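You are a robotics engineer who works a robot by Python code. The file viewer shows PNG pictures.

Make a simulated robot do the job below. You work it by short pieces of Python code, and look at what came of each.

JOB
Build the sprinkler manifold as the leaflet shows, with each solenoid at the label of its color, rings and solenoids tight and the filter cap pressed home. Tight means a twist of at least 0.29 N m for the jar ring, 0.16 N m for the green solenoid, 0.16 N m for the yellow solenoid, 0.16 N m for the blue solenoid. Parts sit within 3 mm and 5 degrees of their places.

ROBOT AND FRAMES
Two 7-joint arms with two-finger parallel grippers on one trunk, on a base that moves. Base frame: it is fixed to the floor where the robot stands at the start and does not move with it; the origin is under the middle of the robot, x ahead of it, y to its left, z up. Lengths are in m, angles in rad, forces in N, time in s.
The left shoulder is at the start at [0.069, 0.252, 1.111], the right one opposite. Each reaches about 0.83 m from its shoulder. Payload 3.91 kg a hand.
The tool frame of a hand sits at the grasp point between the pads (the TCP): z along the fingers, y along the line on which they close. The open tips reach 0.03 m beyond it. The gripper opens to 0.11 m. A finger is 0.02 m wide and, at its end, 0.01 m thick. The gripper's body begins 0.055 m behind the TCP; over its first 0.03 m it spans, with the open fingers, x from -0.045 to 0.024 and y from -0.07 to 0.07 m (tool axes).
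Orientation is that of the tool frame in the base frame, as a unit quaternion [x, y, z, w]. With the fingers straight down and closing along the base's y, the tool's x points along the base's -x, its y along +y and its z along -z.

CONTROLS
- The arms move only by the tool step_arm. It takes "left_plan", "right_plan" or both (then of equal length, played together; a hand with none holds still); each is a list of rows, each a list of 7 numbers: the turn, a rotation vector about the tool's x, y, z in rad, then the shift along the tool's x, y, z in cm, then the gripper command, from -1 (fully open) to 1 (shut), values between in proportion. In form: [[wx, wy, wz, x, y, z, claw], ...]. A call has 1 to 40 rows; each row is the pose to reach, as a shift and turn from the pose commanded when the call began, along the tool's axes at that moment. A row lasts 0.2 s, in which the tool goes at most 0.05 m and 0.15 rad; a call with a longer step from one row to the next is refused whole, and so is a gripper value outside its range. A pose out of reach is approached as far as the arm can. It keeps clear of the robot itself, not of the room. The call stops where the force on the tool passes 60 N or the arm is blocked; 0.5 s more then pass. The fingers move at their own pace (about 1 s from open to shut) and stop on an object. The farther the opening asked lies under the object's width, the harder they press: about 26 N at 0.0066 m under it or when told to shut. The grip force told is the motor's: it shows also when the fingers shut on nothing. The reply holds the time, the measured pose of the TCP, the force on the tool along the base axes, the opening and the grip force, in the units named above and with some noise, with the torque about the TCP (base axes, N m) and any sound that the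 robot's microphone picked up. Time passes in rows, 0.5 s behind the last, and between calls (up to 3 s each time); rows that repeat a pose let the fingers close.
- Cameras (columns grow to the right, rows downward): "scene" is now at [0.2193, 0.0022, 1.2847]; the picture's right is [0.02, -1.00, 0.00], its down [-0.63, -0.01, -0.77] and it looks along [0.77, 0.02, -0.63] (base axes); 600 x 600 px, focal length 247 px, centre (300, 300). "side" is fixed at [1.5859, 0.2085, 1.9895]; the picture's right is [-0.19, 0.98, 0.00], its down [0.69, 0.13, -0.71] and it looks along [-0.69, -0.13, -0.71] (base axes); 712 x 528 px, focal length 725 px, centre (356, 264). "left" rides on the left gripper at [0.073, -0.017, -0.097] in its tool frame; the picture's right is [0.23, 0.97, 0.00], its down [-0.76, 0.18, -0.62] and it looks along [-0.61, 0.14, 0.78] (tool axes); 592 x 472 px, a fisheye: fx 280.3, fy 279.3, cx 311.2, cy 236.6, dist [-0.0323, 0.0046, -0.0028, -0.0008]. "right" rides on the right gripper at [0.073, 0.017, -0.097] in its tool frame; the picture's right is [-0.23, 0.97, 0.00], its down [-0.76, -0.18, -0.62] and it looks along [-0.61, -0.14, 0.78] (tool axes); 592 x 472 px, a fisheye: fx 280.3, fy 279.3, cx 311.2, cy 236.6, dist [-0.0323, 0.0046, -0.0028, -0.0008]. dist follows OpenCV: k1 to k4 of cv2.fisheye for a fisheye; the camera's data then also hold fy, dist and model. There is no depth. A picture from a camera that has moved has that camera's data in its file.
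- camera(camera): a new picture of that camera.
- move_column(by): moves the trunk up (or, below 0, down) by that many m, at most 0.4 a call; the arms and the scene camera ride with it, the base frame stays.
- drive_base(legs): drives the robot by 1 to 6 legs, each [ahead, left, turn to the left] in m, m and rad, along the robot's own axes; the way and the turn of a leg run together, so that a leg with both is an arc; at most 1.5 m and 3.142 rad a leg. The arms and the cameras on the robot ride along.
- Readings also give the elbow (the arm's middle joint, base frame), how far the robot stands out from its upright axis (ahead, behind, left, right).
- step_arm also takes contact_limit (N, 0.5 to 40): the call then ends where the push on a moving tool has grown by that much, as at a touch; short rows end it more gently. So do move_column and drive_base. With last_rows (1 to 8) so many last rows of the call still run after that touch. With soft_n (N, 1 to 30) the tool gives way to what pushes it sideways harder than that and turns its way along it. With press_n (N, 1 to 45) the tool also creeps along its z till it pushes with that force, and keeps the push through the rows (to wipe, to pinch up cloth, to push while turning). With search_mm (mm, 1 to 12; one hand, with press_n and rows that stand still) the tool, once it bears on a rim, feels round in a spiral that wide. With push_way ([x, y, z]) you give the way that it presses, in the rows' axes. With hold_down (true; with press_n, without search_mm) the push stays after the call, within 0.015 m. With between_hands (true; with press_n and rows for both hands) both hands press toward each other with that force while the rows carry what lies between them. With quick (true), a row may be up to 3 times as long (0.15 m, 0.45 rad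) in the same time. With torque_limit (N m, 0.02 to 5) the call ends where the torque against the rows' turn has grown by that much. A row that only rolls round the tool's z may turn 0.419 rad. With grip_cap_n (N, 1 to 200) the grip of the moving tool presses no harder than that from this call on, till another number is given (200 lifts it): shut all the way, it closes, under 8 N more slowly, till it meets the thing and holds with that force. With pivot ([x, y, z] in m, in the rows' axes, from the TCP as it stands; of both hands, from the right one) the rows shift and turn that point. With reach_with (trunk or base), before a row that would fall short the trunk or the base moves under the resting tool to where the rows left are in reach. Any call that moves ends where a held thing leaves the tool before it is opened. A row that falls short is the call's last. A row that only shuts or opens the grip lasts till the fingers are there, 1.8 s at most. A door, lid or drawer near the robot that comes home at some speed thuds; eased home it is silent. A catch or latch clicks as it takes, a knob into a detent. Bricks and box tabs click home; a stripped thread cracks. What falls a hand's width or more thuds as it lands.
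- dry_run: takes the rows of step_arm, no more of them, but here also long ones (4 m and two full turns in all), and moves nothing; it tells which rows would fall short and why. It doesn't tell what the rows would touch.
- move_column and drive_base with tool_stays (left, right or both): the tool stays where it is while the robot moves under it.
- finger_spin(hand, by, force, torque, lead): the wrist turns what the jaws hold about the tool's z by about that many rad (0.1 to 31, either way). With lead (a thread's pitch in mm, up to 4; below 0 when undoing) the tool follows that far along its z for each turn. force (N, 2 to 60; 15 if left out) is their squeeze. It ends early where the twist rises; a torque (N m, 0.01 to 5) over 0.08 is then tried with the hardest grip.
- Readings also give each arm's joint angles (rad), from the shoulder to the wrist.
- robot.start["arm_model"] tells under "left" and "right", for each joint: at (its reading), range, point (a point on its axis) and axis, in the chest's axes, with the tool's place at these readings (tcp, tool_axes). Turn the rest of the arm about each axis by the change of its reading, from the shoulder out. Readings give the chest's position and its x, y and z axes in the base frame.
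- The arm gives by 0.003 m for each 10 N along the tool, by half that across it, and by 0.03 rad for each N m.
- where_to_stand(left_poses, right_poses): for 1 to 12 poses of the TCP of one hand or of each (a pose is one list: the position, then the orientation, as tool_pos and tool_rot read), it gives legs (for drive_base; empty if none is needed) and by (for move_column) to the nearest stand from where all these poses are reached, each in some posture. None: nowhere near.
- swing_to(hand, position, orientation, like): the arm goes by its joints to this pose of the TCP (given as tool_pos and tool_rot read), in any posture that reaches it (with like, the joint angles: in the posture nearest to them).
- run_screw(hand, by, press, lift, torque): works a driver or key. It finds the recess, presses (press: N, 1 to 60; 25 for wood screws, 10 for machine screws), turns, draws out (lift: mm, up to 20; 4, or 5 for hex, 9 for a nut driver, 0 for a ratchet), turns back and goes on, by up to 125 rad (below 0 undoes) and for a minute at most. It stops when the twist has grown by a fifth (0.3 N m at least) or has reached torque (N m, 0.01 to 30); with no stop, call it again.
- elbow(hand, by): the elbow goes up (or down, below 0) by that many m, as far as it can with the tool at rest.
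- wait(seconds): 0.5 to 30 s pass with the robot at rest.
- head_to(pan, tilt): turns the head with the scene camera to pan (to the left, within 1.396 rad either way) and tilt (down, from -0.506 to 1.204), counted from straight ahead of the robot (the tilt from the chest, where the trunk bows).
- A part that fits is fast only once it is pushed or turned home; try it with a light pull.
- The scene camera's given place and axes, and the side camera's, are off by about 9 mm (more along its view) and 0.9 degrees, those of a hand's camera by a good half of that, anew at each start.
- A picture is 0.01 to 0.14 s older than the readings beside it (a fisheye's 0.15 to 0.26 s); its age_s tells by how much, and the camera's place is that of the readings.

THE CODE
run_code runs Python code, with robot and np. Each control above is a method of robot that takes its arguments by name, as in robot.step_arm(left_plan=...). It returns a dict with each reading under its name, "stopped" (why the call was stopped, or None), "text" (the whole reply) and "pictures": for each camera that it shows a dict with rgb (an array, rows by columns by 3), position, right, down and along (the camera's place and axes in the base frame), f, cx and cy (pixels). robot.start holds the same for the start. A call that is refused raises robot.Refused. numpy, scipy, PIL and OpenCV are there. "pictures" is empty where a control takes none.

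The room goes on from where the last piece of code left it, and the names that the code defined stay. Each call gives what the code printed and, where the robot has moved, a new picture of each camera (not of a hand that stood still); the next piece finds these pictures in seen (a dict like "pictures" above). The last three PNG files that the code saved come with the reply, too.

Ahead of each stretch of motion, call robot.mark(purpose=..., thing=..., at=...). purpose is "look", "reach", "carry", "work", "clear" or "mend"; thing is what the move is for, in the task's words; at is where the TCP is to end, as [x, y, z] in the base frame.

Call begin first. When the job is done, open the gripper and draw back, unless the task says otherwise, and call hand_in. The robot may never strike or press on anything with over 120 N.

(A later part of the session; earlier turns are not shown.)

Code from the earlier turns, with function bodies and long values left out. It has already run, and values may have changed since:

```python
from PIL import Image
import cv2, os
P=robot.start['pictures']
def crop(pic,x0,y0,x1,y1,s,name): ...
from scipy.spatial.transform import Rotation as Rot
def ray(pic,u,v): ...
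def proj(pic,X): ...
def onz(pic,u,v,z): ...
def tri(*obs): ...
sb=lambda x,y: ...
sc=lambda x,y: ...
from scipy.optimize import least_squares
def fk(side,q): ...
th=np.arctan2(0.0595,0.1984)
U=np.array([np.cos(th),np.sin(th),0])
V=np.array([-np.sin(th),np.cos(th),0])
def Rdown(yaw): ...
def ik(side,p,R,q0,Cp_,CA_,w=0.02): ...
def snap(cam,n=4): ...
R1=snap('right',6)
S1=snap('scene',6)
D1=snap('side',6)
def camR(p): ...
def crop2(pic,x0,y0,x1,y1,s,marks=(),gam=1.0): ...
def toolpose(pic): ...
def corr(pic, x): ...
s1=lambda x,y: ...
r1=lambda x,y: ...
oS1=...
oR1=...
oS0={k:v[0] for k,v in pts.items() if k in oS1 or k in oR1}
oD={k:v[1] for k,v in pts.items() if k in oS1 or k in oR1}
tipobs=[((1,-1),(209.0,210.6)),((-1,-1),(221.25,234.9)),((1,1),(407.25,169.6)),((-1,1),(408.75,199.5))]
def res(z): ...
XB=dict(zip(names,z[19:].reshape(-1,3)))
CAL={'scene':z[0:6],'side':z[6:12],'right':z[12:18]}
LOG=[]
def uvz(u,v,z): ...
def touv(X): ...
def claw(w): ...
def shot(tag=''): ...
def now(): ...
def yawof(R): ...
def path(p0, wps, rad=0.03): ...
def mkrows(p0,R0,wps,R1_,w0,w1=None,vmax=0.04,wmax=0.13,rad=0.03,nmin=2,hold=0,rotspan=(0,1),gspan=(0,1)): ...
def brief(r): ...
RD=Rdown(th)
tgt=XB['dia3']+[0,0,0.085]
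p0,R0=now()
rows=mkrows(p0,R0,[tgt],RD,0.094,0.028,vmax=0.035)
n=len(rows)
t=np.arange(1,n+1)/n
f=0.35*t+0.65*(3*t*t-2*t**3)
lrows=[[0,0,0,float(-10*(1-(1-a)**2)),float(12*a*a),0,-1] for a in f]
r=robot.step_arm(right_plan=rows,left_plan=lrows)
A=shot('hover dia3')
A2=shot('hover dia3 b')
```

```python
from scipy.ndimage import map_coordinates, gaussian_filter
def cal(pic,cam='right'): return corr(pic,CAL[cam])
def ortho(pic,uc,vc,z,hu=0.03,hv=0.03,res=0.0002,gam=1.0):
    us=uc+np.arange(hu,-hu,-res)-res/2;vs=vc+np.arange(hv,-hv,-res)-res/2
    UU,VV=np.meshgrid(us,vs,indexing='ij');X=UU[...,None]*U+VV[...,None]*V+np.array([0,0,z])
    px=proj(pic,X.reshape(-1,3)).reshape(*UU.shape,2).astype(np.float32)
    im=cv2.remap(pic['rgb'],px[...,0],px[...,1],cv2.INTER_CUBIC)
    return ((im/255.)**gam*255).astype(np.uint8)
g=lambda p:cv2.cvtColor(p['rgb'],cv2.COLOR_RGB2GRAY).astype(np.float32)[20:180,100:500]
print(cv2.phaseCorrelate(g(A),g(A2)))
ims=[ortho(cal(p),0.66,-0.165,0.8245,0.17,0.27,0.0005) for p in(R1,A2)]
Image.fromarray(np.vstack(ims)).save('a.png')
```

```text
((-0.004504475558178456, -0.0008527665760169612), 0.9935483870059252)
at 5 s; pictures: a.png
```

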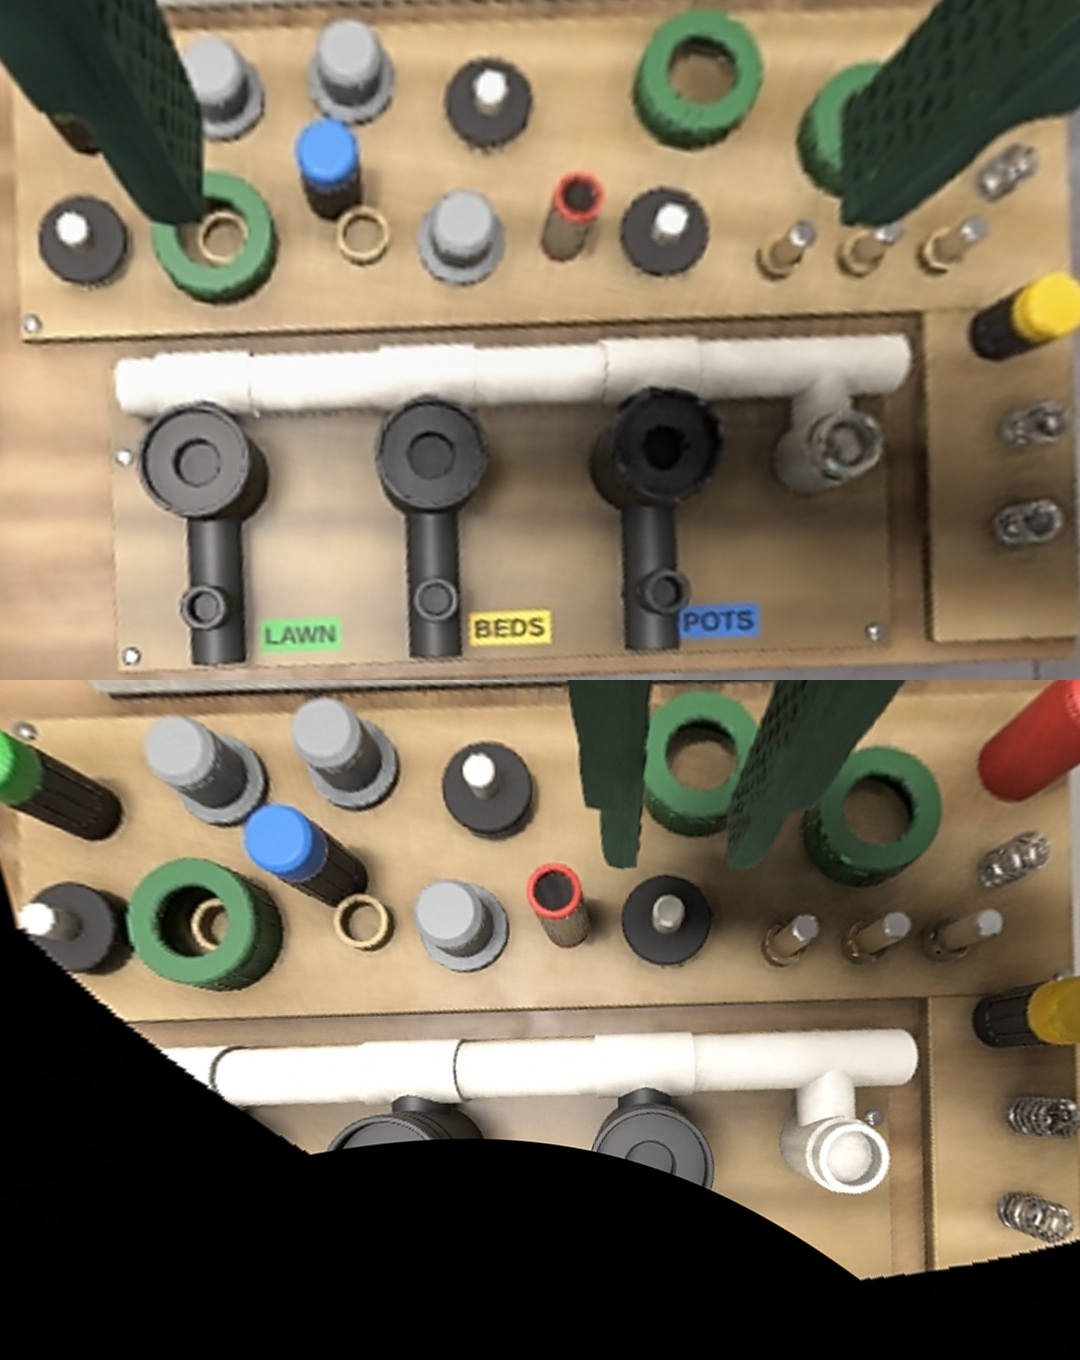

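```python
def circ(c,r,a): return c[0]*U+c[1]*V+np.array([0,0,c[2]])+r*(np.cos(a)[:,None]*U+np.sin(a)[:,None]*V)
def edges(pic,c,r,arc=None,win=2.5,n=48,thr=6,pol=0):
    """edge pixels near the projected circle. arc: None, ('far',half width deg), ('near',..), or (a0,a1) deg"""
    a=np.linspace(0,2*np.pi,n,endpoint=False)
    d=np.array(c[:2])-touv(pic['position'])[:2];af=np.arctan2(d[1],d[0])
    if arc is not None:
        if arc[0]=='far': a=af+np.radians(np.linspace(-arc[1],arc[1],n//2))
        elif arc[0]=='near': a=af+np.pi+np.radians(np.linspace(-arc[1],arc[1],n//2))
        else: a=np.radians(np.linspace(arc[0],arc[1],n//2))
    p=proj(pic,circ(c,r,a));p2=proj(pic,circ(c,r,a+1e-3));t=p2-p;t/=np.linalg.norm(t,axis=1)[:,None];nr=np.c_[t[:,1],-t[:,0]]
    po=proj(pic,circ(c,r*1.05,a));nr*=np.sign(((po-p)*nr).sum(1))[:,None]
    s=np.arange(-win-1,win+1.01,0.1);img=pic['rgb'].astype(float);out=[]
    prof=0
    for k in(-.7,0,.7):
        xy=p[:,None,:]+nr[:,None,:]*s[None,:,None]+k*t[:,None,:]
        prof=prof+np.stack([map_coordinates(img[...,ch],[xy[...,1],xy[...,0]],order=1,mode='nearest') for ch in range(3)],-1)/3
    from scipy.ndimage import gaussian_filter1d
    gr=gaussian_filter1d(prof,5,axis=1,order=1)*10
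    mag=np.sqrt((gr**2).mean(-1)) if pol==0 else pol*gr.mean(-1)
    for i in range(len(a)):
        m=mag[i,10:-10];j=int(np.argmax(m))
        if j==0 or j==len(m)-1 or m[j]<thr: continue
        q=p[i]+nr[i]*s[10+j]
        if 2<q[0]<img.shape[1]-3 and 2<q[1]<img.shape[0]-3 and img[int(q[1])-2:int(q[1])+3,int(q[0])-2:int(q[0])+3].sum(-1).min()>6: out.append(q)
    return np.array(out).reshape(-1,2)
def rays(pic,uv):
    uv=np.atleast_2d(uv)
    if pic.get('model')=='fisheye':
        xd=(uv[:,0]-pic['cx'])/pic['f'];yd=(uv[:,1]-pic['cy'])/pic['fy'];td=np.hypot(xd,yd);k=pic['dist'];t=td.copy()
        for _ in range(8): t-=(t*(1+k[0]*t**2+k[1]*t**4+k[2]*t**6+k[3]*t**8)-td)/(1+3*k[0]*t**2+5*k[1]*t**4+7*k[2]*t**6+9*k[3]*t**8)
        s=np.sin(t)/np.maximum(td,1e-9);c=np.c_[xd*s,yd*s,np.cos(t)]
    else:
        c=np.c_[(uv[:,0]-pic['cx'])/pic['f'],(uv[:,1]-pic['cy'])/pic['f'],np.ones(len(uv))];c/=np.linalg.norm(c,axis=1)[:,None]
    return c
def cres(pic,cr,c,r):
    # residual in px (approx) of camera-frame rays cr to the circle
    d=cr@np.stack([pic['right'],pic['down'],pic['along']]);o=np.array(pic['position']);L=(c[2]-o[2])/d[:,2]
    X=o+d*L[:,None];w=np.c_[X@U-c[0],X@V-c[1]];rr=np.linalg.norm(w,axis=1);nrm=(w[:,:1]*U+w[:,1:]*V)/rr[:,None]
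    tg=np.cross([0,0,1.],nrm);m=np.cross(tg,d);m/=np.linalg.norm(m,axis=1)[:,None]
    return (rr-r)*np.abs((nrm*m).sum(1))/L*pic['f']
def fitc(pic,c,r,arc=None,fixr=False,win=(4,2.5,1.5),pol=0,thr=6):
    c=list(c)
    for w in win:
        e=edges(pic,c,r,arc,w,pol=pol,thr=thr)
        if len(e)<8: return None
        cr=rays(pic,e)
        s=least_squares(lambda x:cres(pic,cr,[x[0],x[1],c[2]],r if fixr else x[2]),[c[0],c[1],r],loss='cauchy',f_scale=0.4,x_scale=1e-3)
        c[0],c[1]=s.x[:2];r=r if fixr else s.x[2]
    return np.array(c),r,e,float(np.median(np.abs(s.fun)))
def show(items,name='a.png',s=5,half=32,gam=1.0,cols=6):
    tiles=[]
    for pic,cs,e in items:
        pc=proj(pic,uvz(*cs[0][0]))[0];x0=int(np.clip(pc[0]-half,0,pic['rgb'].shape[1]-2*half));y0=int(np.clip(pc[1]-half,0,pic['rgb'].shape[0]-2*half))
        im=crop2(pic,x0,y0,x0+2*half,y0+2*half,s,gam=gam)
        for c,r_ in cs:
            for q in proj(pic,circ(c,r_,np.linspace(0,6.283,36,endpoint=False))): cv2.circle(im,(int(round((q[0]-x0+.5)*s)),int(round((q[1]-y0+.5)*s))),1,(0,255,255),-1)
        if e is not None:
            for q in e: cv2.circle(im,(int(round((q[0]-x0+.5)*s)),int(round((q[1]-y0+.5)*s))),1,(255,0,0),-1)
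        tiles.append(im)
    while len(tiles)%cols and len(tiles)>cols: tiles.append(np.zeros_like(tiles[0]))
    Image.fromarray(np.vstack([np.hstack(tiles[i:i+cols]) for i in range(0,len(tiles),cols)])).save(name)
views={'R1':R1,'I':LOG[0],'A':A2}
C={'ring2o':[list(touv(XB['ring2'])),0.0285],'ring2i':[list(touv(XB['ring2'])),0.0155],'ring1o':[list(touv(XB['ring1'])),0.0285],'ring1i':[list(touv(XB['ring1'])),0.0155],
'screen':[list(touv(XB['screen'])),0.0105],'wood':[list(touv(XB['wood'])),0.013],'dia3':[[0.7075,-0.2255,0.829],0.021],'dia2':[[0.771,-0.138,0.829],0.021],'dia1':[[0.704,0.059,0.829],0.021],
'filt':[list(touv(XB['filt'])),0.015],'solb':[list(touv(XB['solb'])),0.0125],'soly':[list(touv(XB['soly'])),0.0125]}
its=[]
for k,(c,r_) in C.items():
    for vn,p in views.items():
        f_=fitc(cal(p),c,r_,win=(3,2,1.5))
        if f_ is None: print(k,vn,None);continue
        print(k,vn,f_[0],round(f_[1],4),len(f_[2]),round(f_[3],2));its.append((cal(p),[(f_[0],f_[1])],f_[2]))
show(its,s=3,half=36,cols=6)
```

```text
ring2o R1 [ 0.7829 -0.2399  0.8406] 0.0291 46 0.22
ring2o I [ 0.7837 -0.2415  0.8406] 0.0289 47 0.19
ring2o A [ 0.7842 -0.2391  0.8406] 0.029 19 0.42
ring2i R1 [ 0.7831 -0.24    0.8406] 0.0168 48 0.2
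ring2i I [ 0.783  -0.2414  0.8406] 0.017 48 0.21
ring2i A [ 0.7798 -0.2426  0.8406] 0.0165 44 0.19
ring1o R1 [ 0.7059 -0.005   0.842 ] 0.0289 38 0.29
ring1o I [ 0.7047 -0.0054  0.842 ] 0.0286 41 0.17
ring1o A [ 0.7028 -0.0096  0.842 ] 0.0289 48 0.18
ring1i R1 [ 0.7028 -0.0052  0.842 ] 0.0152 36 0.5
ring1i I [ 0.7043 -0.0056  0.842 ] 0.0168 46 0.11
ring1i A [ 0.7026 -0.0099  0.842 ] 0.0164 47 0.1
screen R1 [ 0.7103 -0.1761  0.8643] 0.0083 48 0.12
screen I [ 0.7092 -0.1766  0.8643] 0.008 47 0.24
screen A [ 0.7072 -0.1777  0.8643] 0.0095 39 0.3
wood R1 [ 0.7105 -0.077   0.8265] 0.011 47 0.17
wood I [ 0.7095 -0.077   0.8265] 0.0113 47 0.23
wood A [ 0.7088 -0.0767  0.8265] 0.0131 45 0.17
dia3 R1 [ 0.7114 -0.2257  0.829 ] 0.022 48 0.1
dia3 I [ 0.711 -0.227  0.829] 0.022 48 0.1
dia3 A [ 0.7081 -0.2276  0.829 ] 0.022 47 0.11
dia2 R1 [ 0.7754 -0.1389  0.829 ] 0.022 48 0.15
dia2 I [ 0.7754 -0.1395  0.829 ] 0.0222 45 0.14
dia2 A [ 0.7737 -0.1398  0.829 ] 0.0218 45 0.21
dia1 R1 [0.7042 0.0572 0.829 ] 0.0207 35 0.32
dia1 I [0.7036 0.0575 0.829 ] 0.0215 37 0.29
dia1 A [0.7035 0.0563 0.829 ] 0.0218 21 0.42
filt R1 [ 0.6006 -0.2986  0.8603] 0.015 43 0.27
filt I [ 0.5994 -0.3008  0.8603] 0.0148 44 0.21
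filt A [ 0.5998 -0.2973  0.8603] 0.0155 44 0.18
solb R1 [ 0.7325 -0.0626  0.8608] 0.0138 48 0.2
solb I [ 0.7316 -0.0629  0.8608] 0.014 38 0.24
solb A [ 0.7294 -0.0656  0.8608] 0.0139 46 0.11
soly R1 [ 0.6632 -0.393   0.86  ] 0.0137 46 0.14
soly I [ 0.6623 -0.3951  0.86  ] 0.0138 48 0.11
soly A [ 0.6536 -0.3914  0.86  ] 0.0199 23 0.36
at 5 s; pictures: a.png
```

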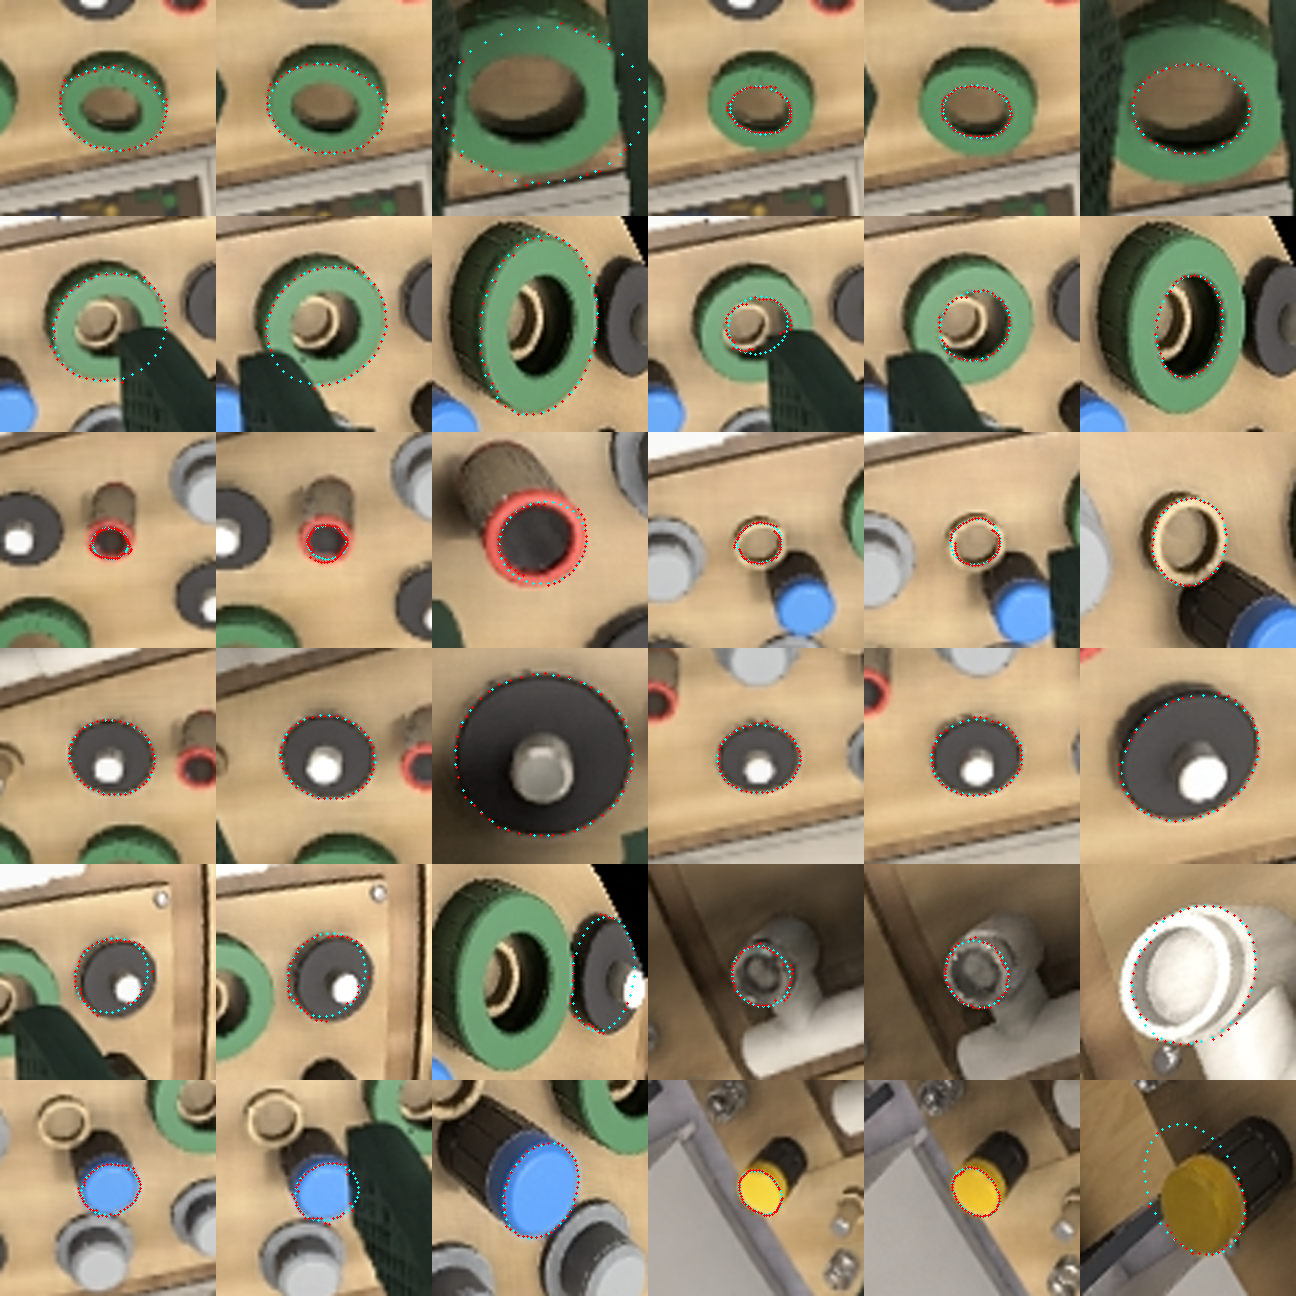

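```python
from scipy.sparse import lil_matrix
VW={'P':('right',P['right']),'R1':('right',R1),'I':('right',LOG[0]),'A':('right',A2),'S0':('scene',P['scene']),'S1':('scene',S1),'D':('side',D1)}
DV={k:np.zeros(6) for k in VW}
def vpic(vn): 
    cam,p=VW[vn];return corr(p,CAL[cam]+DV[vn])
CI={'ring2o':[0.782,-0.240,0.842,0.029],'ring2i':[0.782,-0.240,0.842,0.0166],'ring1o':[0.7045,-0.0055,0.840,0.029],'ring1i':[0.7045,-0.0055,0.840,0.0166],
'ring3o':[0.7575,-0.3215,0.841,0.029],'ring3i':[0.7575,-0.3215,0.841,0.0166],
'screen':[0.709,-0.176,0.864,0.008],'wood':[0.7095,-0.077,0.8265,0.0105],'dia3':[0.710,-0.2265,0.829,0.022],'dia2':[0.775,-0.139,0.829,0.022],'dia1':[0.704,0.058,0.829,0.022],
'solb':[0.7315,-0.063,0.860,0.0138],'soly':[0.663,-0.394,0.860,0.0138],'solg':[0.7637,0.0583,0.860,0.0138]}
# manual points seen in the hover picture
ab=lambda x,y:(40+x/4-.5,10+y/4-.5);ac=lambda x,y:(260+x/4-.5,60+y/4-.5)
oA={'filt':ab(428,188),'pl1':ab(719,658),'pl2':ab(543,718),'pl3':ab(398,775),'soly':ab(213,673),'dia3':ab(1059,612),'screen':ac(478,402),'dia2':ac(661,619),'solb':ac(1019,433),'wood':ac(894,280),'scr4':ac(1265,556),'ring1':ac(1158,269),'ring2':ac(192,731),'ring3':ab(683,909)}
PO=[('S0',k,sb(*v)) for k,v in oS0.items()]+[('D',k,sc(*v)) for k,v in oD.items()]+[('S1',k,s1(*v)) for k,v in oS1.items()]+[('R1',k,r1(*v)) for k,v in oR1.items()]+[('A',k,v) for k,v in oA.items()]
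PT={k:touv(v) for k,v in XB.items()}
EO=[]
TIP=[(0.11,sx,sy,uv) for (sx,sy),uv in tipobs];TIPG=np.array([0.009,0.03])
def BA(sp=0.0002,sr=0.0007,verbose=True,tipz=0.0002):
    global TIPG
    cams=['scene','side','right'];vns=list(VW);cn=sorted({e[1] for e in EO});pn=sorted({o[1] for o in PO})
    x0=np.r_[np.concatenate([CAL[c] for c in cams]),TIPG,np.concatenate([DV[v] for v in vns]),np.array([CI[k] for k in cn]).ravel(),np.array([PT[k] for k in pn]).ravel()]
    iv=20;ic=iv+6*len(vns);ip=ic+4*len(cn)
    def blocks(x,dep=False):
        cl={c:x[6*i:6*i+6] for i,c in enumerate(cams)}
        pics={v:corr(VW[v][1],cl[VW[v][0]]+x[iv+6*i:iv+6*i+6]) for i,v in enumerate(vns)};o=[];D=[]
        vd=lambda v:list(range(6*cams.index(VW[v][0]),6*cams.index(VW[v][0])+6))+list(range(iv+6*vns.index(v),iv+6*vns.index(v)+6))
        for v,k,cr in EO:
            j=ic+4*cn.index(k);o.append(cres(pics[v],cr,x[j:j+3],x[j+3])/(0.15*np.sqrt(len(cr)/2)))
            if dep:D.append(vd(v)+list(range(j,j+4)))
        for v,k,uv in PO:
            j=ip+3*pn.index(k);o.append((proj(pics[v],uvz(*x[j:j+3]))[0]-uv)/0.5)
            if dep:D.append(vd(v)+list(range(j,j+3)))
        pc=corr(R1,cl['right']);tp,Rt=toolpose(R1)
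        for w,sx,sy,uv in TIP:
            o.append((proj(pc,tp+Rt@[sx*x[18],sy*w/2,x[19]])[0]-uv)/0.4)
            if dep:D.append(list(range(12,20)))
        o.append(np.r_[x[0:3]/.006,x[3:6]/.01,x[6:9]/.006,x[9:12]/.01,x[12:15]/.003,x[15:18]/.005,(x[19]-0.03)/tipz]);D.append(list(range(20)))
        for i,v in enumerate(vns):
            d=x[iv+6*i:iv+6*i+6];o.append(np.r_[d[:3]/sp,d[3:]/sr]);D.append(list(range(iv+6*i,iv+6*i+6)))
        return o,D
    o,D=blocks(x0,True);Sp=lil_matrix((sum(map(len,o)),len(x0)));k=0
    for b,d in zip(o,D): Sp[k:k+len(b),d]=1;k+=len(b)
    from scipy.optimize._numdiff import approx_derivative,group_columns
    Sp=Sp.tocsc();grp=group_columns(Sp);f=lambda x:np.concatenate(blocks(x)[0])
    jac=lambda x:approx_derivative(f,x,method='2-point',abs_step=1e-7,sparsity=(Sp,grp)).toarray()
    s=least_squares(f,x0,jac=jac,loss='soft_l1',x_scale=1e-3,max_nfev=25)
    x=s.x;cov=np.linalg.inv(s.jac.T@s.jac+1e-6*np.eye(len(x)));sd=np.sqrt(np.diag(cov))
    for i,c in enumerate(cams): CAL[c]=x[6*i:6*i+6].copy()
    TIPG=x[18:20].copy()
    for i,v in enumerate(vns): DV[v]=x[iv+6*i:iv+6*i+6].copy()
    for i,k in enumerate(cn): CI[k]=list(x[ic+4*i:ic+4*i+4])
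    for i,k in enumerate(pn): PT[k]=x[ip+3*i:ip+3*i+3].copy()
    if verbose:
        print('cost',s.cost,len(s.fun));print('right',CAL['right']*1e3,'sd',sd[12:18]*1e3,TIPG)
        for v in vns: print(' ',v,np.round(DV[v]*1e3,2))
        for i,k in enumerate(cn): print(k,np.array(CI[k]),np.round(sd[ic+4*i:ic+4*i+3]*1e3,2))
        o,_=blocks(x);print([(v,k,round(float(np.median(np.abs(b))*0.15*np.sqrt(len(cr)/2)),2)) for (v,k,cr),b in zip(EO,o) if np.median(np.abs(b))*0.15*np.sqrt(len(cr)/2)>0.3])
        print('tips',np.round(np.concatenate(o[len(EO)+len(PO):len(EO)+len(PO)+len(TIP)])*.4,2))
    return s
BA(0.0005,0.002)
for k,X in PT.items(): print(k,X)
```

```text
cost 32.49513323277483 281
right [ 2.1351 -2.2166 -1.7094  3.8478  0.4838 -0.939 ] sd [0.5884 0.6264 0.3837 4.0289 3.3921 2.0536] [0.0091 0.03  ]
  P [-0.  0. -0. -0. -0.  0.]
  R1 [-0.59 -0.23  0.07  0.6  -1.51  0.32]
  I [ 0.  0.  0.  0. -0. -0.]
  A [ 0.49  0.23 -0.07 -0.17  1.22 -0.02]
  S0 [-0.04  0.01 -0.21  0.6  -0.34 -0.36]
  S1 [ 0.03  0.    0.19 -0.52  0.47  0.01]
  D [-0.02  0.01 -0.01 -0.01 -0.3   0.04]
[]
tips [-0.1  -0.11  0.11  0.22 -0.03  0.13  0.05 -0.26]
dia1 [0.7032 0.0558 0.8446]
dia2 [ 0.7695 -0.1416  0.8441]
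dia3 [ 0.7065 -0.227   0.8437]
filt [ 0.597  -0.3014  0.859 ]
p_blue [ 0.5297 -0.219   0.8587]
p_green [ 0.524  -0.0095  0.8592]
p_yel [ 0.527  -0.1141  0.8591]
pl1 [ 0.6958 -0.2852  0.852 ]
pl2 [ 0.6969 -0.3249  0.8514]
pl3 [ 0.6982 -0.365   0.852 ]
ring1 [ 0.7028 -0.0086  0.8405]
ring2 [ 0.7788 -0.2421  0.84  ]
ring3 [ 0.754  -0.324   0.8396]
scr1 [0.6001 0.0398 0.8222]
scr2 [ 0.5109 -0.3362  0.8232]
scr3 [0.6662 0.085  0.8225]
scr4 [0.8029 0.089  0.8238]
scr5 [0.5005 0.0374 0.8218]
screen [ 0.7067 -0.1783  0.8631]
solb [ 0.73   -0.0656  0.8589]
solg [0.7628 0.055  0.8591]
soly [ 0.659  -0.3945  0.8592]
v_blue [ 0.5953 -0.2167  0.8658]
v_green [ 0.5895 -0.0078  0.8641]
v_yel [ 0.592  -0.1122  0.8662]
wood [ 0.7073 -0.0799  0.8288]
at 5 s; pictures: none, as the robot has not moved
```

```python
def setc(k,pt,r,dz=0): CI[k]=[*PT[pt][:2],PT[pt][2]+dz,r]
for n_ in'123': setc('ring%so'%n_,'ring'+n_,0.029);setc('ring%si'%n_,'ring'+n_,0.0165);setc('dia'+n_,'dia'+n_,0.022,-0.0145)
setc('screen','screen',0.008);setc('wood','wood',0.0105);setc('solb','solb',0.0138);setc('soly','soly',0.0138);setc('solg','solg',0.0138)
for c_ in('green','yel','blue'): setc('v_'+c_,'v_'+c_,0.025);setc('p_'+c_,'p_'+c_,0.0105)
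setc('filt_i','filt',0.0122)
def addE(vn,k,arc=None,win=2.0,pol=0,refit=True,thr=6):
    global EO
    pic=vpic(vn);c=CI[k][:3];r_=CI[k][3]
    if refit:
        f_=fitc(pic,c,r_,arc,fixr=arc is not None,win=(win,1.3),pol=pol,thr=thr)
        if f_ is None: print('none',vn,k);return
        e=f_[2];cr=rays(pic,e);keep=np.abs(cres(pic,cr,f_[0],f_[1]))<0.7;e=e[keep]
    else: e=edges(pic,c,r_,arc,win,pol=pol,thr=thr)
    EO[:]=[x for x in EO if(x[0],x[1])!=(vn,k)]+[(vn,k,rays(pic,e))]
    return (pic,[(c,r_)],e)
its=[]
for vn,ks in{'R1':'ring2o ring2i dia3 dia2 dia1 solb soly screen wood v_green v_yel p_green p_yel p_blue','I':'ring2o ring2i ring1o ring1i dia3 dia2 dia1 soly solg screen wood v_green v_yel v_blue p_green p_yel p_blue','A':'ring2i ring3i ring3o ring1o ring1i dia3 dia2 solb soly screen wood filt_i','P':'v_green v_blue p_green p_blue ring1o ring1i','S1':'ring1o ring2o ring3o dia1 dia3 v_green v_yel v_blue solg solb soly'}.items():
    for k in ks.split():
        it=addE(vn,k)
        if it: its.append(it)
show(its,s=3,half=26,cols=10,gam=0.7)
```

```text
at 5 s; pictures: a.png
```

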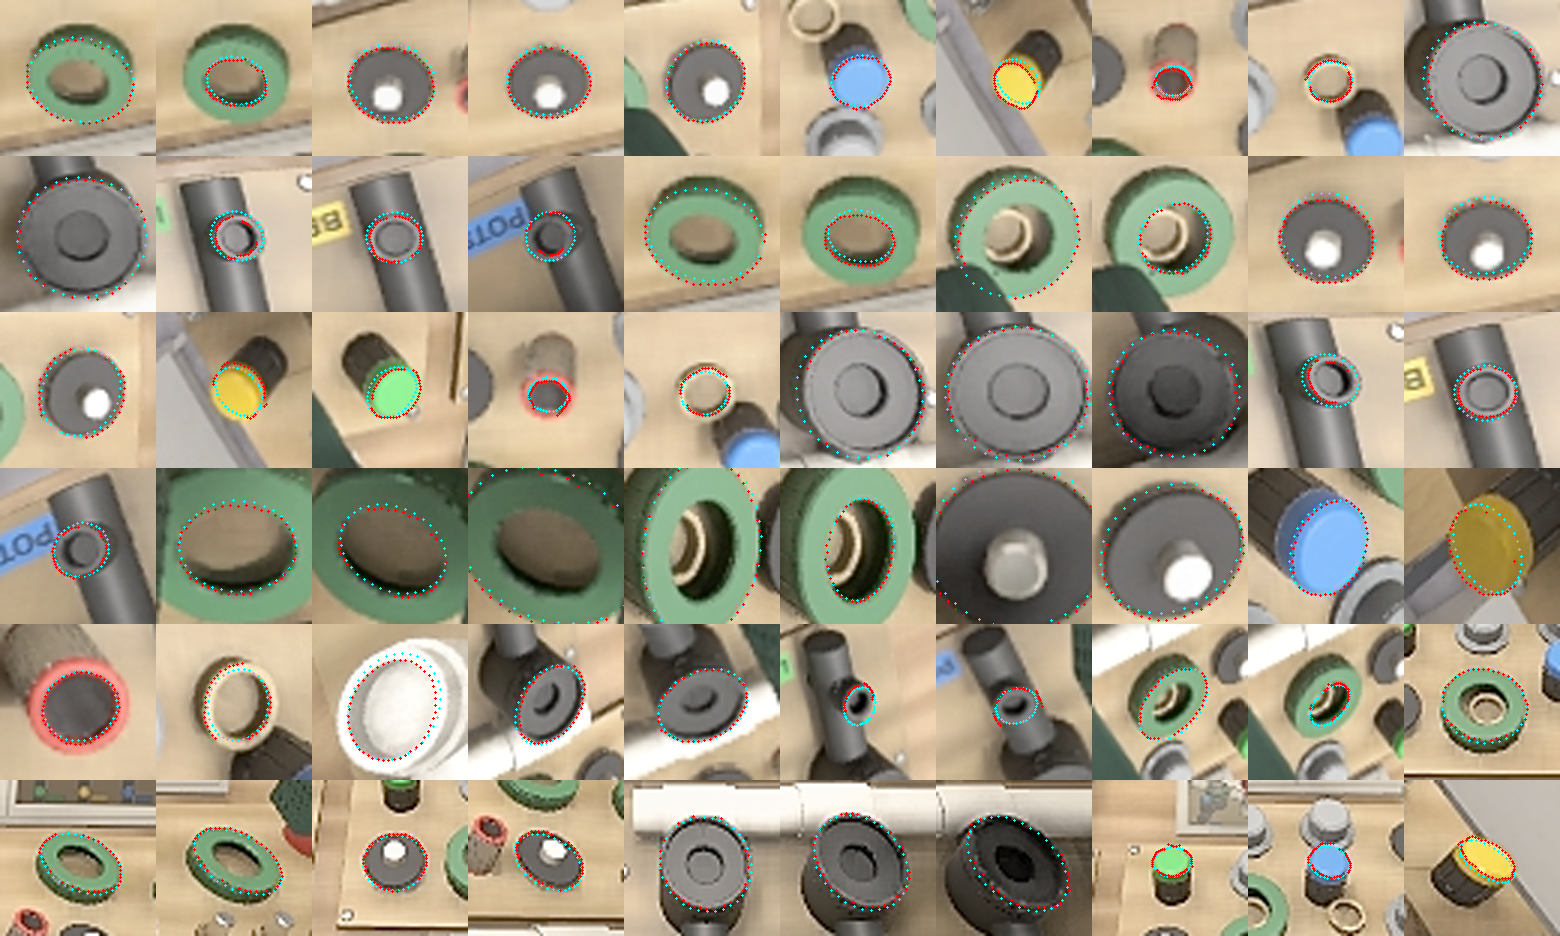

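```python
EO[:]=[x for x in EO if not x[1].startswith(('p_','sol','filt'))]
s=BA(0.0004,0.0015)
for k,X in PT.items(): print(k,X)
pic=vpic('A');pn=corr(A2,CAL['right']);tp,Rt=toolpose(A2)
px=proj(pn,[tp+Rt@[sx*TIPG[0],sy*0.0281/2,0.03] for sx in(1,-1) for sy in(1,-1)]);print(px)
Image.fromarray(crop2(A2,240,160,380,260,9,px,.6)).save('a.png')
```

```text
cost 247.8757760281007 1923
right [ 2.2769 -1.685  -1.6262  7.4879 -0.4069 -1.2403] sd [0.4074 0.4255 0.3753 2.5698 2.2906 1.7426] [0.0091 0.03  ]
  P [ 0.09 -0.02  0.21 -0.97  1.21  0.76]
  R1 [-0.45 -0.72 -0.95 -0.62 -0.93 -0.25]
  I [-0.08  0.3   0.67  2.39 -0.61  0.98]
  A [ 0.37  0.13 -0.17  0.53  0.24 -1.36]
  S0 [ 0.04  0.03 -0.24  0.1   0.18 -0.31]
  S1 [-0.05 -0.02  0.22 -0.02 -0.08  0.11]
  D [-0.01  0.01 -0.02  0.01 -0.17  0.03]
dia1 [0.703  0.0564 0.8298 0.0226] [1.1  0.94 1.64]
dia2 [ 0.77   -0.1416  0.8309  0.0218] [0.88 0.66 1.09]
dia3 [ 0.7065 -0.2275  0.8315  0.0217] [0.72 0.64 1.13]
ring1i [ 0.7038 -0.007   0.8377  0.0166] [0.79 0.76 1.06]
ring1o [ 0.7036 -0.0077  0.8387  0.0288] [0.78 0.73 1.02]
ring2i [ 0.7787 -0.2426  0.8408  0.0165] [1.36 0.79 1.72]
ring2o [ 0.78   -0.2436  0.8389  0.0292] [2.35 1.48 3.03]
ring3i [ 0.8085 -0.3788  0.7572  0.024 ] [119725.97 119247.66 183802.46]
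ring3o [ 0.7545 -0.3253  0.8399  0.0289] [2.2  2.22 3.2 ]
screen [ 0.7065 -0.1785  0.8637  0.0081] [0.66 0.54 0.99]
v_blue [ 0.5945 -0.2167  0.866   0.0242] [0.62 0.55 0.91]
v_green [ 0.5888 -0.0065  0.8649  0.0242] [0.66 0.62 0.99]
v_yel [ 0.5909 -0.1119  0.867   0.0242] [0.6  0.51 1.34]
wood [ 0.7066 -0.0796  0.827   0.0113] [0.74 0.67 1.03]
[('R1', 'dia1', 0.41), ('I', 'ring1o', 0.36), ('I', 'dia1', 0.59), ('I', 'v_yel', 0.39), ('I', 'v_blue', 0.37), ('A', 'wood', 0.34), ('S1', 'v_green', 0.31), ('S1', 'v_blue', 0.45)]
tips [-0.07 -0.09  0.09  0.26 -0.06  0.11  0.08 -0.28]
dia1 [0.7027 0.0568 0.8432]
dia2 [ 0.7695 -0.1415  0.8429]
dia3 [ 0.7063 -0.2274  0.8426]
filt [ 0.5962 -0.3021  0.8585]
p_blue [ 0.5285 -0.2192  0.8576]
p_green [ 0.5227 -0.0087  0.8581]
p_yel [ 0.5258 -0.1137  0.858 ]
pl1 [ 0.6956 -0.2859  0.851 ]
pl2 [ 0.6967 -0.3258  0.8506]
pl3 [ 0.698  -0.366   0.8512]
ring1 [ 0.7025 -0.008   0.8393]
ring2 [ 0.7788 -0.2425  0.8389]
ring3 [ 0.754  -0.3249  0.8387]
scr1 [0.5989 0.0406 0.8214]
scr2 [ 0.5096 -0.3369  0.822 ]
scr3 [0.6655 0.0861 0.8211]
scr4 [0.803  0.0899 0.8221]
scr5 [0.4991 0.0384 0.8206]
screen [ 0.7066 -0.1784  0.862 ]
solb [ 0.7299 -0.0651  0.8577]
solg [0.7627 0.0558 0.8577]
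soly [ 0.6586 -0.3956  0.8586]
v_blue [ 0.5944 -0.2169  0.8646]
v_green [ 0.5885 -0.007   0.8629]
v_yel [ 0.591  -0.1119  0.865 ]
wood [ 0.707  -0.0795  0.8273]
[[329.7135 183.3945]
 [276.8328 194.3907]
 [336.177  212.3565]
 [286.3828 221.9353]]
at 5 s; pictures: a.png
```

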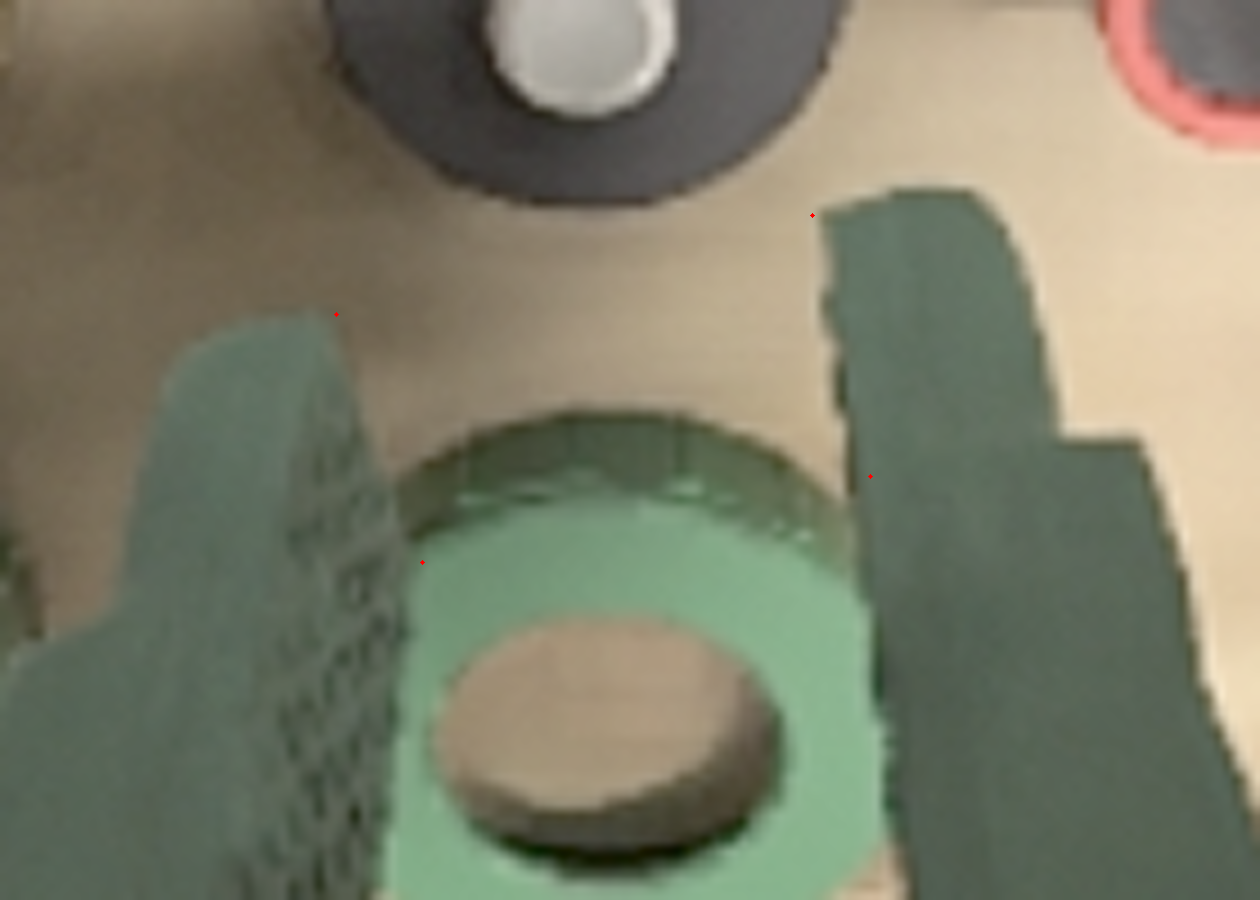

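```python
import inspect
TIPDY=0.0006
TIP=[(0.11+2*TIPDY,sx,sy,uv) for (sx,sy),uv in tipobs]
ta=lambda x,y:(240+x/9-.5,160+y/9-.5)
TIP+=[(0.0281+2*TIPDY,1,-1,ta(324,316)),(0.0281+2*TIPDY,1,1,ta(820,214)),(0.0281+2*TIPDY,-1,-1,ta(412,560))]
EO[:]=[x for x in EO if x[1] not in('ring3i','dia1','wood')]
s=BA(0.0004,0.0015)
for k in('dia3','dia2','scr1','scr2','scr3','scr4','scr5'): print(k,PT[k])
pic=vpic('A')
c=CI['dia3']
cs=[([c[0],c[1],z_],0.007) for z_ in(0.8315,0.843)]+[(c[:3],c[3])]
c2=CI['dia2'];cs2=[([c2[0],c2[1],z_],0.007) for z_ in(0.8315,0.843)]+[([c2[0],c2[1],z_],0.0217) for z_ in(0.8305,0.826)]
show([(pic,cs,None),(pic,cs2,None)],s=10,half=34,gam=.7)
```

```text
cost 191.1228483509812 1665
right [ 2.2563 -1.3763 -3.1162  7.9788  0.1993 -0.7433] sd [0.3811 0.4265 0.3832 2.5819 2.253  1.7545] [0.0091 0.03  ]
  P [ 0.08 -0.01  0.23 -1.07  0.92  0.88]
  R1 [-0.59 -0.57 -1.08 -0.5  -0.59 -0.18]
  I [-0.06  0.27  0.67  2.21 -0.61  0.71]
  A [ 0.47  0.11 -0.17  0.61  0.35 -0.78]
  S0 [ 0.04  0.04 -0.23  0.02  0.18 -0.28]
  S1 [-0.05 -0.03  0.21  0.06 -0.09  0.08]
  D [-0.02  0.01 -0.02  0.03 -0.16  0.02]
dia2 [ 0.7693 -0.1412  0.8322  0.0218] [0.88 0.7  1.1 ]
dia3 [ 0.7057 -0.2271  0.8328  0.0217] [0.72 0.68 1.13]
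ring1i [ 0.7031 -0.0067  0.8393  0.0166] [0.79 0.8  1.07]
ring1o [ 0.7028 -0.0073  0.8403  0.0288] [0.78 0.77 1.02]
ring2i [ 0.778  -0.2422  0.842   0.0165] [1.35 0.83 1.73]
ring2o [ 0.779  -0.2429  0.8406  0.0292] [2.35 1.49 3.02]
ring3o [ 0.7537 -0.3248  0.8412  0.0288] [2.18 2.23 3.19]
screen [ 0.7058 -0.1781  0.8651  0.0082] [0.66 0.58 0.99]
v_blue [ 0.5938 -0.2162  0.8674  0.0242] [0.62 0.57 0.91]
v_green [ 0.5879 -0.0062  0.8666  0.0241] [0.66 0.65 0.99]
v_yel [ 0.5901 -0.1115  0.8687  0.0242] [0.6  0.54 1.34]
[('I', 'ring1o', 0.34), ('I', 'v_yel', 0.41), ('I', 'v_blue', 0.38), ('S1', 'v_green', 0.31), ('S1', 'v_blue', 0.44)]
tips [-0.2  -0.02 -0.12  0.16 -0.11  0.07  0.02 -0.52  0.44 -0.01 -0.11 -0.05  0.2   0.21]
dia3 [ 0.7055 -0.227   0.844 ]
dia2 [ 0.7687 -0.1411  0.8443]
scr1 [0.598  0.0409 0.8235]
scr2 [ 0.5089 -0.3363  0.8233]
scr3 [0.6647 0.0864 0.823 ]
scr4 [0.8022 0.0901 0.8239]
scr5 [0.4984 0.0387 0.8226]
at 5 s; pictures: a.png
```

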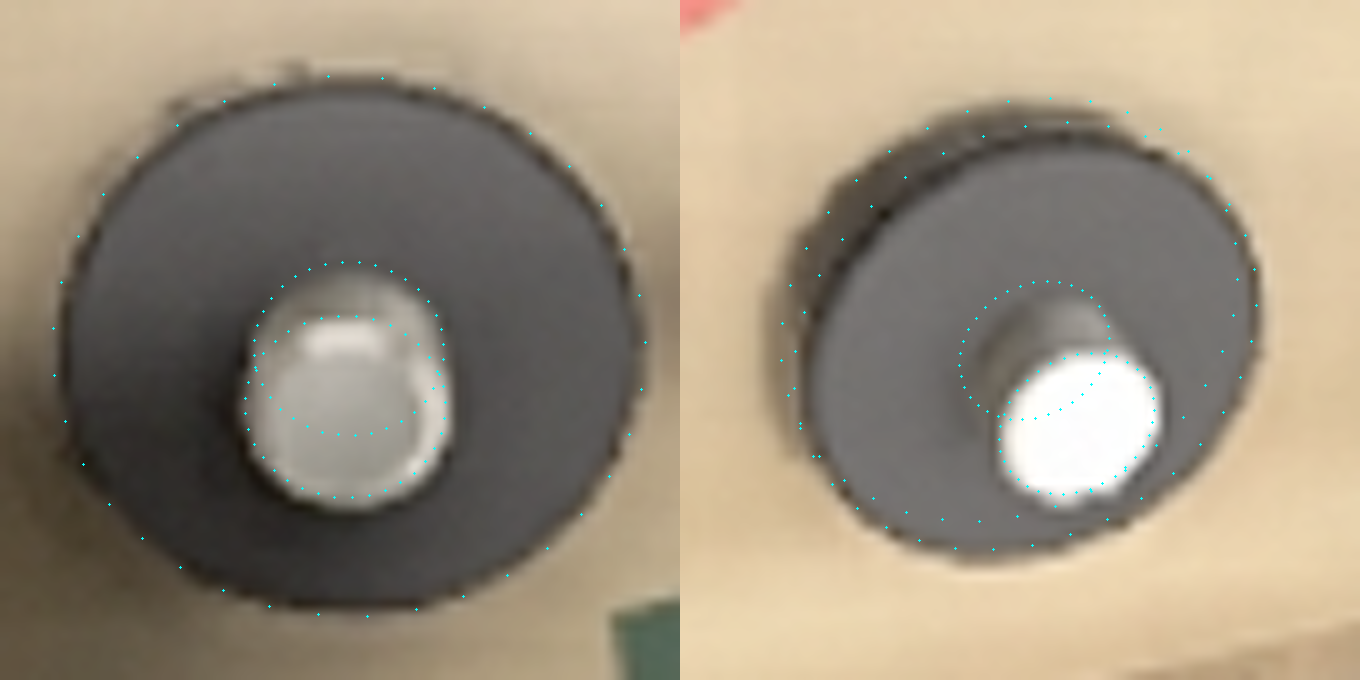

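```python
GW=0.028
def go(wps,R=None,w=None,purpose=None,thing=None,vmax=0.04,rad=0.03,hold=0,rotspan=(0,1),gspan=(0,1),nmin=2,wmax=0.13,dry=True,tag='',**kw):
    """wps in table coordinates (u,v,z)"""
    global GW
    p0,R0=now();R=RD if R is None else R;W=[uvz(*x) for x in wps]
    rows=mkrows(p0,R0,W,R,GW,w,vmax=vmax,rad=rad,hold=hold,rotspan=rotspan,gspan=gspan,nmin=nmin,wmax=wmax)
    if dry:
        t_=robot.dry_run(right_plan=rows)['text']
        if 'every row is in reach' not in t_: print('DRY:',t_);raise RuntimeError('dry')
    if purpose: robot.mark(purpose=purpose,thing=thing,at=[float(x) for x in W[-1]])
    r=robot.step_arm(right_plan=rows,**kw)
    if w is not None: GW=w
    brief(r);p=shot(tag);a,b=toolpose(p)
    print('   at',touv(a),'err mm',np.round((touv(a)-np.array(wps[-1]))*1e3,2),'rot',np.round(Rot.from_matrix(R.T@b).as_rotvec(),4),len(rows),'rows')
    return r,p
def grip(w,n=1,**kw):
    global GW
    r=robot.step_arm(right_plan=[[0,0,0,0,0,0,claw(w)]]*n,**kw);GW=w;brief(r);return r,shot('grip')
def brief(r):
    print('t',r['t'],'stop',r['stopped'],'F',r['right_ft_force'],'T',r['right_torque'],'w',r['right_grip_width'],'gf',r['right_gripper_force'],'q',r['right_joint angles'])
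    ex=[l for l in r['text'].split('\n') if not l.startswith(('t:','left_','right_','trunk travel','robot x','stands out','chest','head pan','left joints allow','right joints allow'))]
    if ex: print('   ',ex)
f_=fitc(cal(A2),CI['dia3'][:3],0.0217);print(f_[0],f_[1],f_[3])
c=f_[0]
r,B=go([[c[0],c[1],0.868]],purpose='reach',thing='diaphragm',vmax=0.02,contact_limit=4,tag='at dia3')
f_=fitc(cal(B),CI['dia3'][:3],0.0217,arc=('near',50),fixr=True);print(f_[0],f_[1],f_[3])
show([(cal(B),[(f_[0],0.0217),([f_[0][0],f_[0][1],0.8455],0.007)],f_[2])],s=6,half=80,gam=.7)
```

```text
[ 0.7058 -0.2274  0.8328] 0.02163738647225691 0.11885062859689038
t 7.5 stop None F [-0.3, 0.0, 0.1] T [0.0, 0.01, -0.01] w 0.0281 gf 0.1 q [1.934, 0.84, -1.539, 1.789, -1.681, 1.515, -2.19]
   at [ 0.7036 -0.228   0.8695] err mm [-2.11 -0.53  1.49] rot [-0.0033 -0.0034 -0.0004] 4 rows
[ 0.7037 -0.2258  0.8328] 0.0217 0.15525107355378215
at 8 s; pictures: scene, right, side, a.png
```

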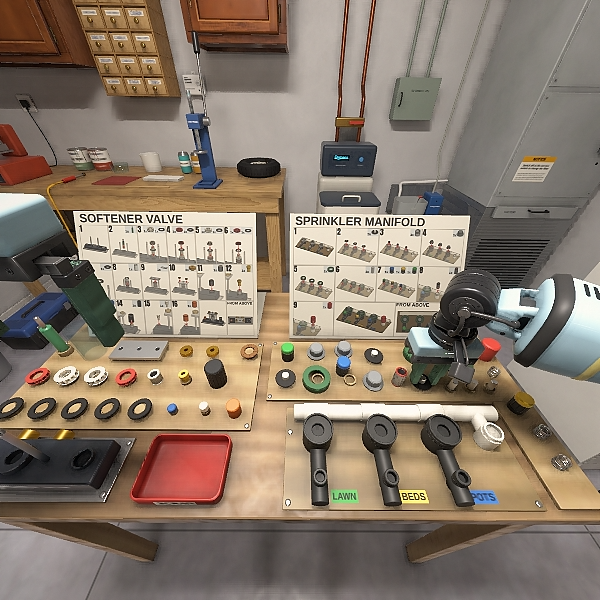

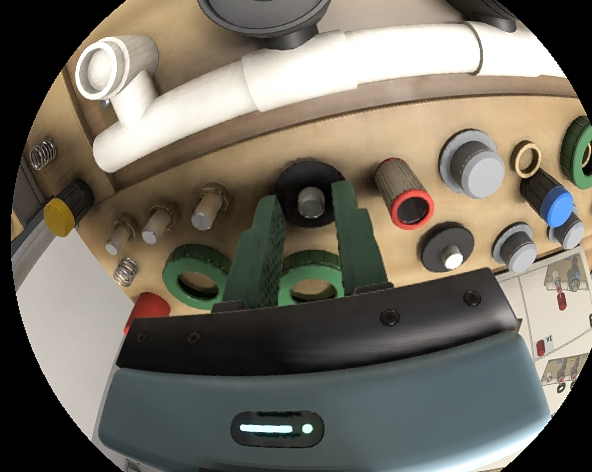

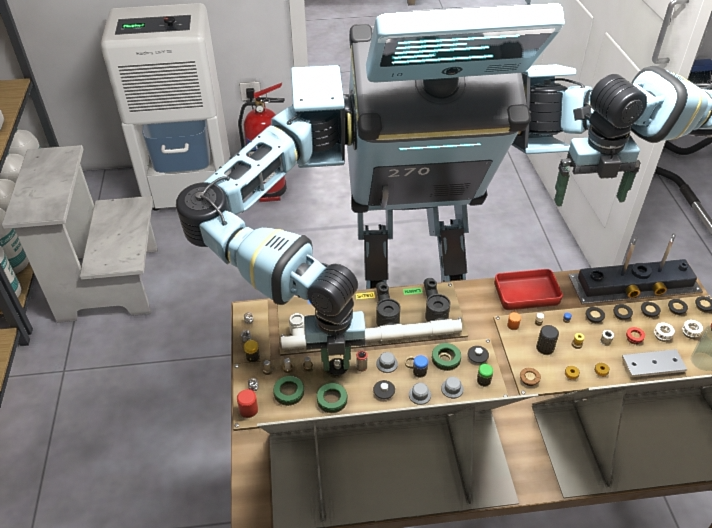

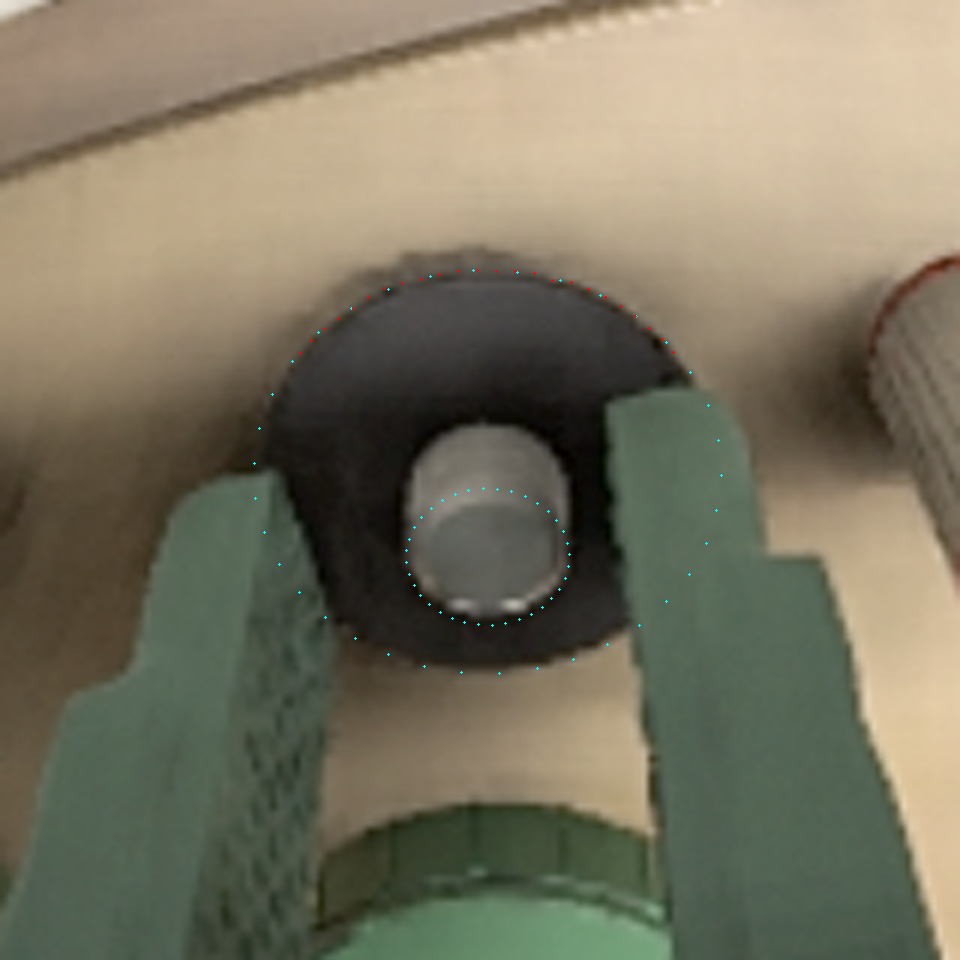

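```python
print(touv(np.array(r['right_tool_pos'])),Rot.from_matrix(RD.T@Rot.from_quat(r['right_tool_rot']).as_matrix()).as_rotvec(),r['chest position'],r['chest axes'],r['robot x, y, heading'])
def fkw(r,side='right'):
    p,R,_=fk(side,r[side+'_joint angles']);CA_=np.array(r['chest axes']).T;u_,s_,vt=np.linalg.svd(CA_);CA_=u_@vt
    return np.array(r['chest position'])+CA_@p,CA_@R
a,b=fkw(r);print('fk',touv(a),Rot.from_matrix(RD.T@b).as_rotvec())
B2=shot();print(touv(toolpose(B2)[0]),touv(toolpose(seen['right'])[0]),B['age_s'],B2['age_s'])
print(cv2.phaseCorrelate(g(B),g(B2)),cv2.phaseCorrelate(g(B),g(seen['right'])),cv2.phaseCorrelate(g(B),g(r['pictures']['right'])) if r['pictures'] else None)
VW['B']=('right',B2);DV['B']=np.zeros(6)
its=[]
for k in['screen','dia2','ring3o','ring3i','wood']:
    if k=='ring3i': CI[k]=[*CI['ring3o'][:3],0.0166]
    f_=fitc(vpic('B'),CI[k][:3],CI[k][3],win=(5,3,1.5));print(k,f_[0]-CI[k][:3],f_[1],f_[3]);its.append((vpic('B'),[(f_[0],f_[1])],f_[2]))
show(its,s=4,half=40,gam=.7,cols=5)
crop(B2,20,0,330,310,4,'b.png')
```

```text
[ 0.7046 -0.2279  0.8692] [-0.0014 -0.0042  0.0025] [0.2263, 0.0881, 1.1212] [[0.8387, 0.2508, -0.4834], [-0.2865, 0.9581, 0.0], [0.4631, 0.1385, 0.8754]] [0.177, 0.0753, 0.29]
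fk [ 0.7049 -0.2282  0.869 ] [-0.0023 -0.0045  0.0019]
[ 0.7036 -0.228   0.8695] [ 0.7036 -0.228   0.8695] 0.23 0.23
((-0.0482740857364945, -0.0003104165096772249), 0.9764795313477517) ((-0.008522766770738599, -0.00037992028320843474), 0.9957189152240753) None
screen [-0.0018 -0.0007  0.    ] 0.009402520534981916 0.46687943386195147
dia2 [-0.0019  0.001   0.    ] 0.021292285983308 0.21672430156026806
ring3o [-0.0025  0.0026  0.    ] 0.02882431692600824 0.07621611203959536
ring3i [-0.0028  0.0027  0.    ] 0.016168061863973463 0.11699575714558326
wood [-0.0006  0.004   0.    ] 0.01315185858539278 0.1682101087807915
at 8 s; pictures: a.png, b.png
```

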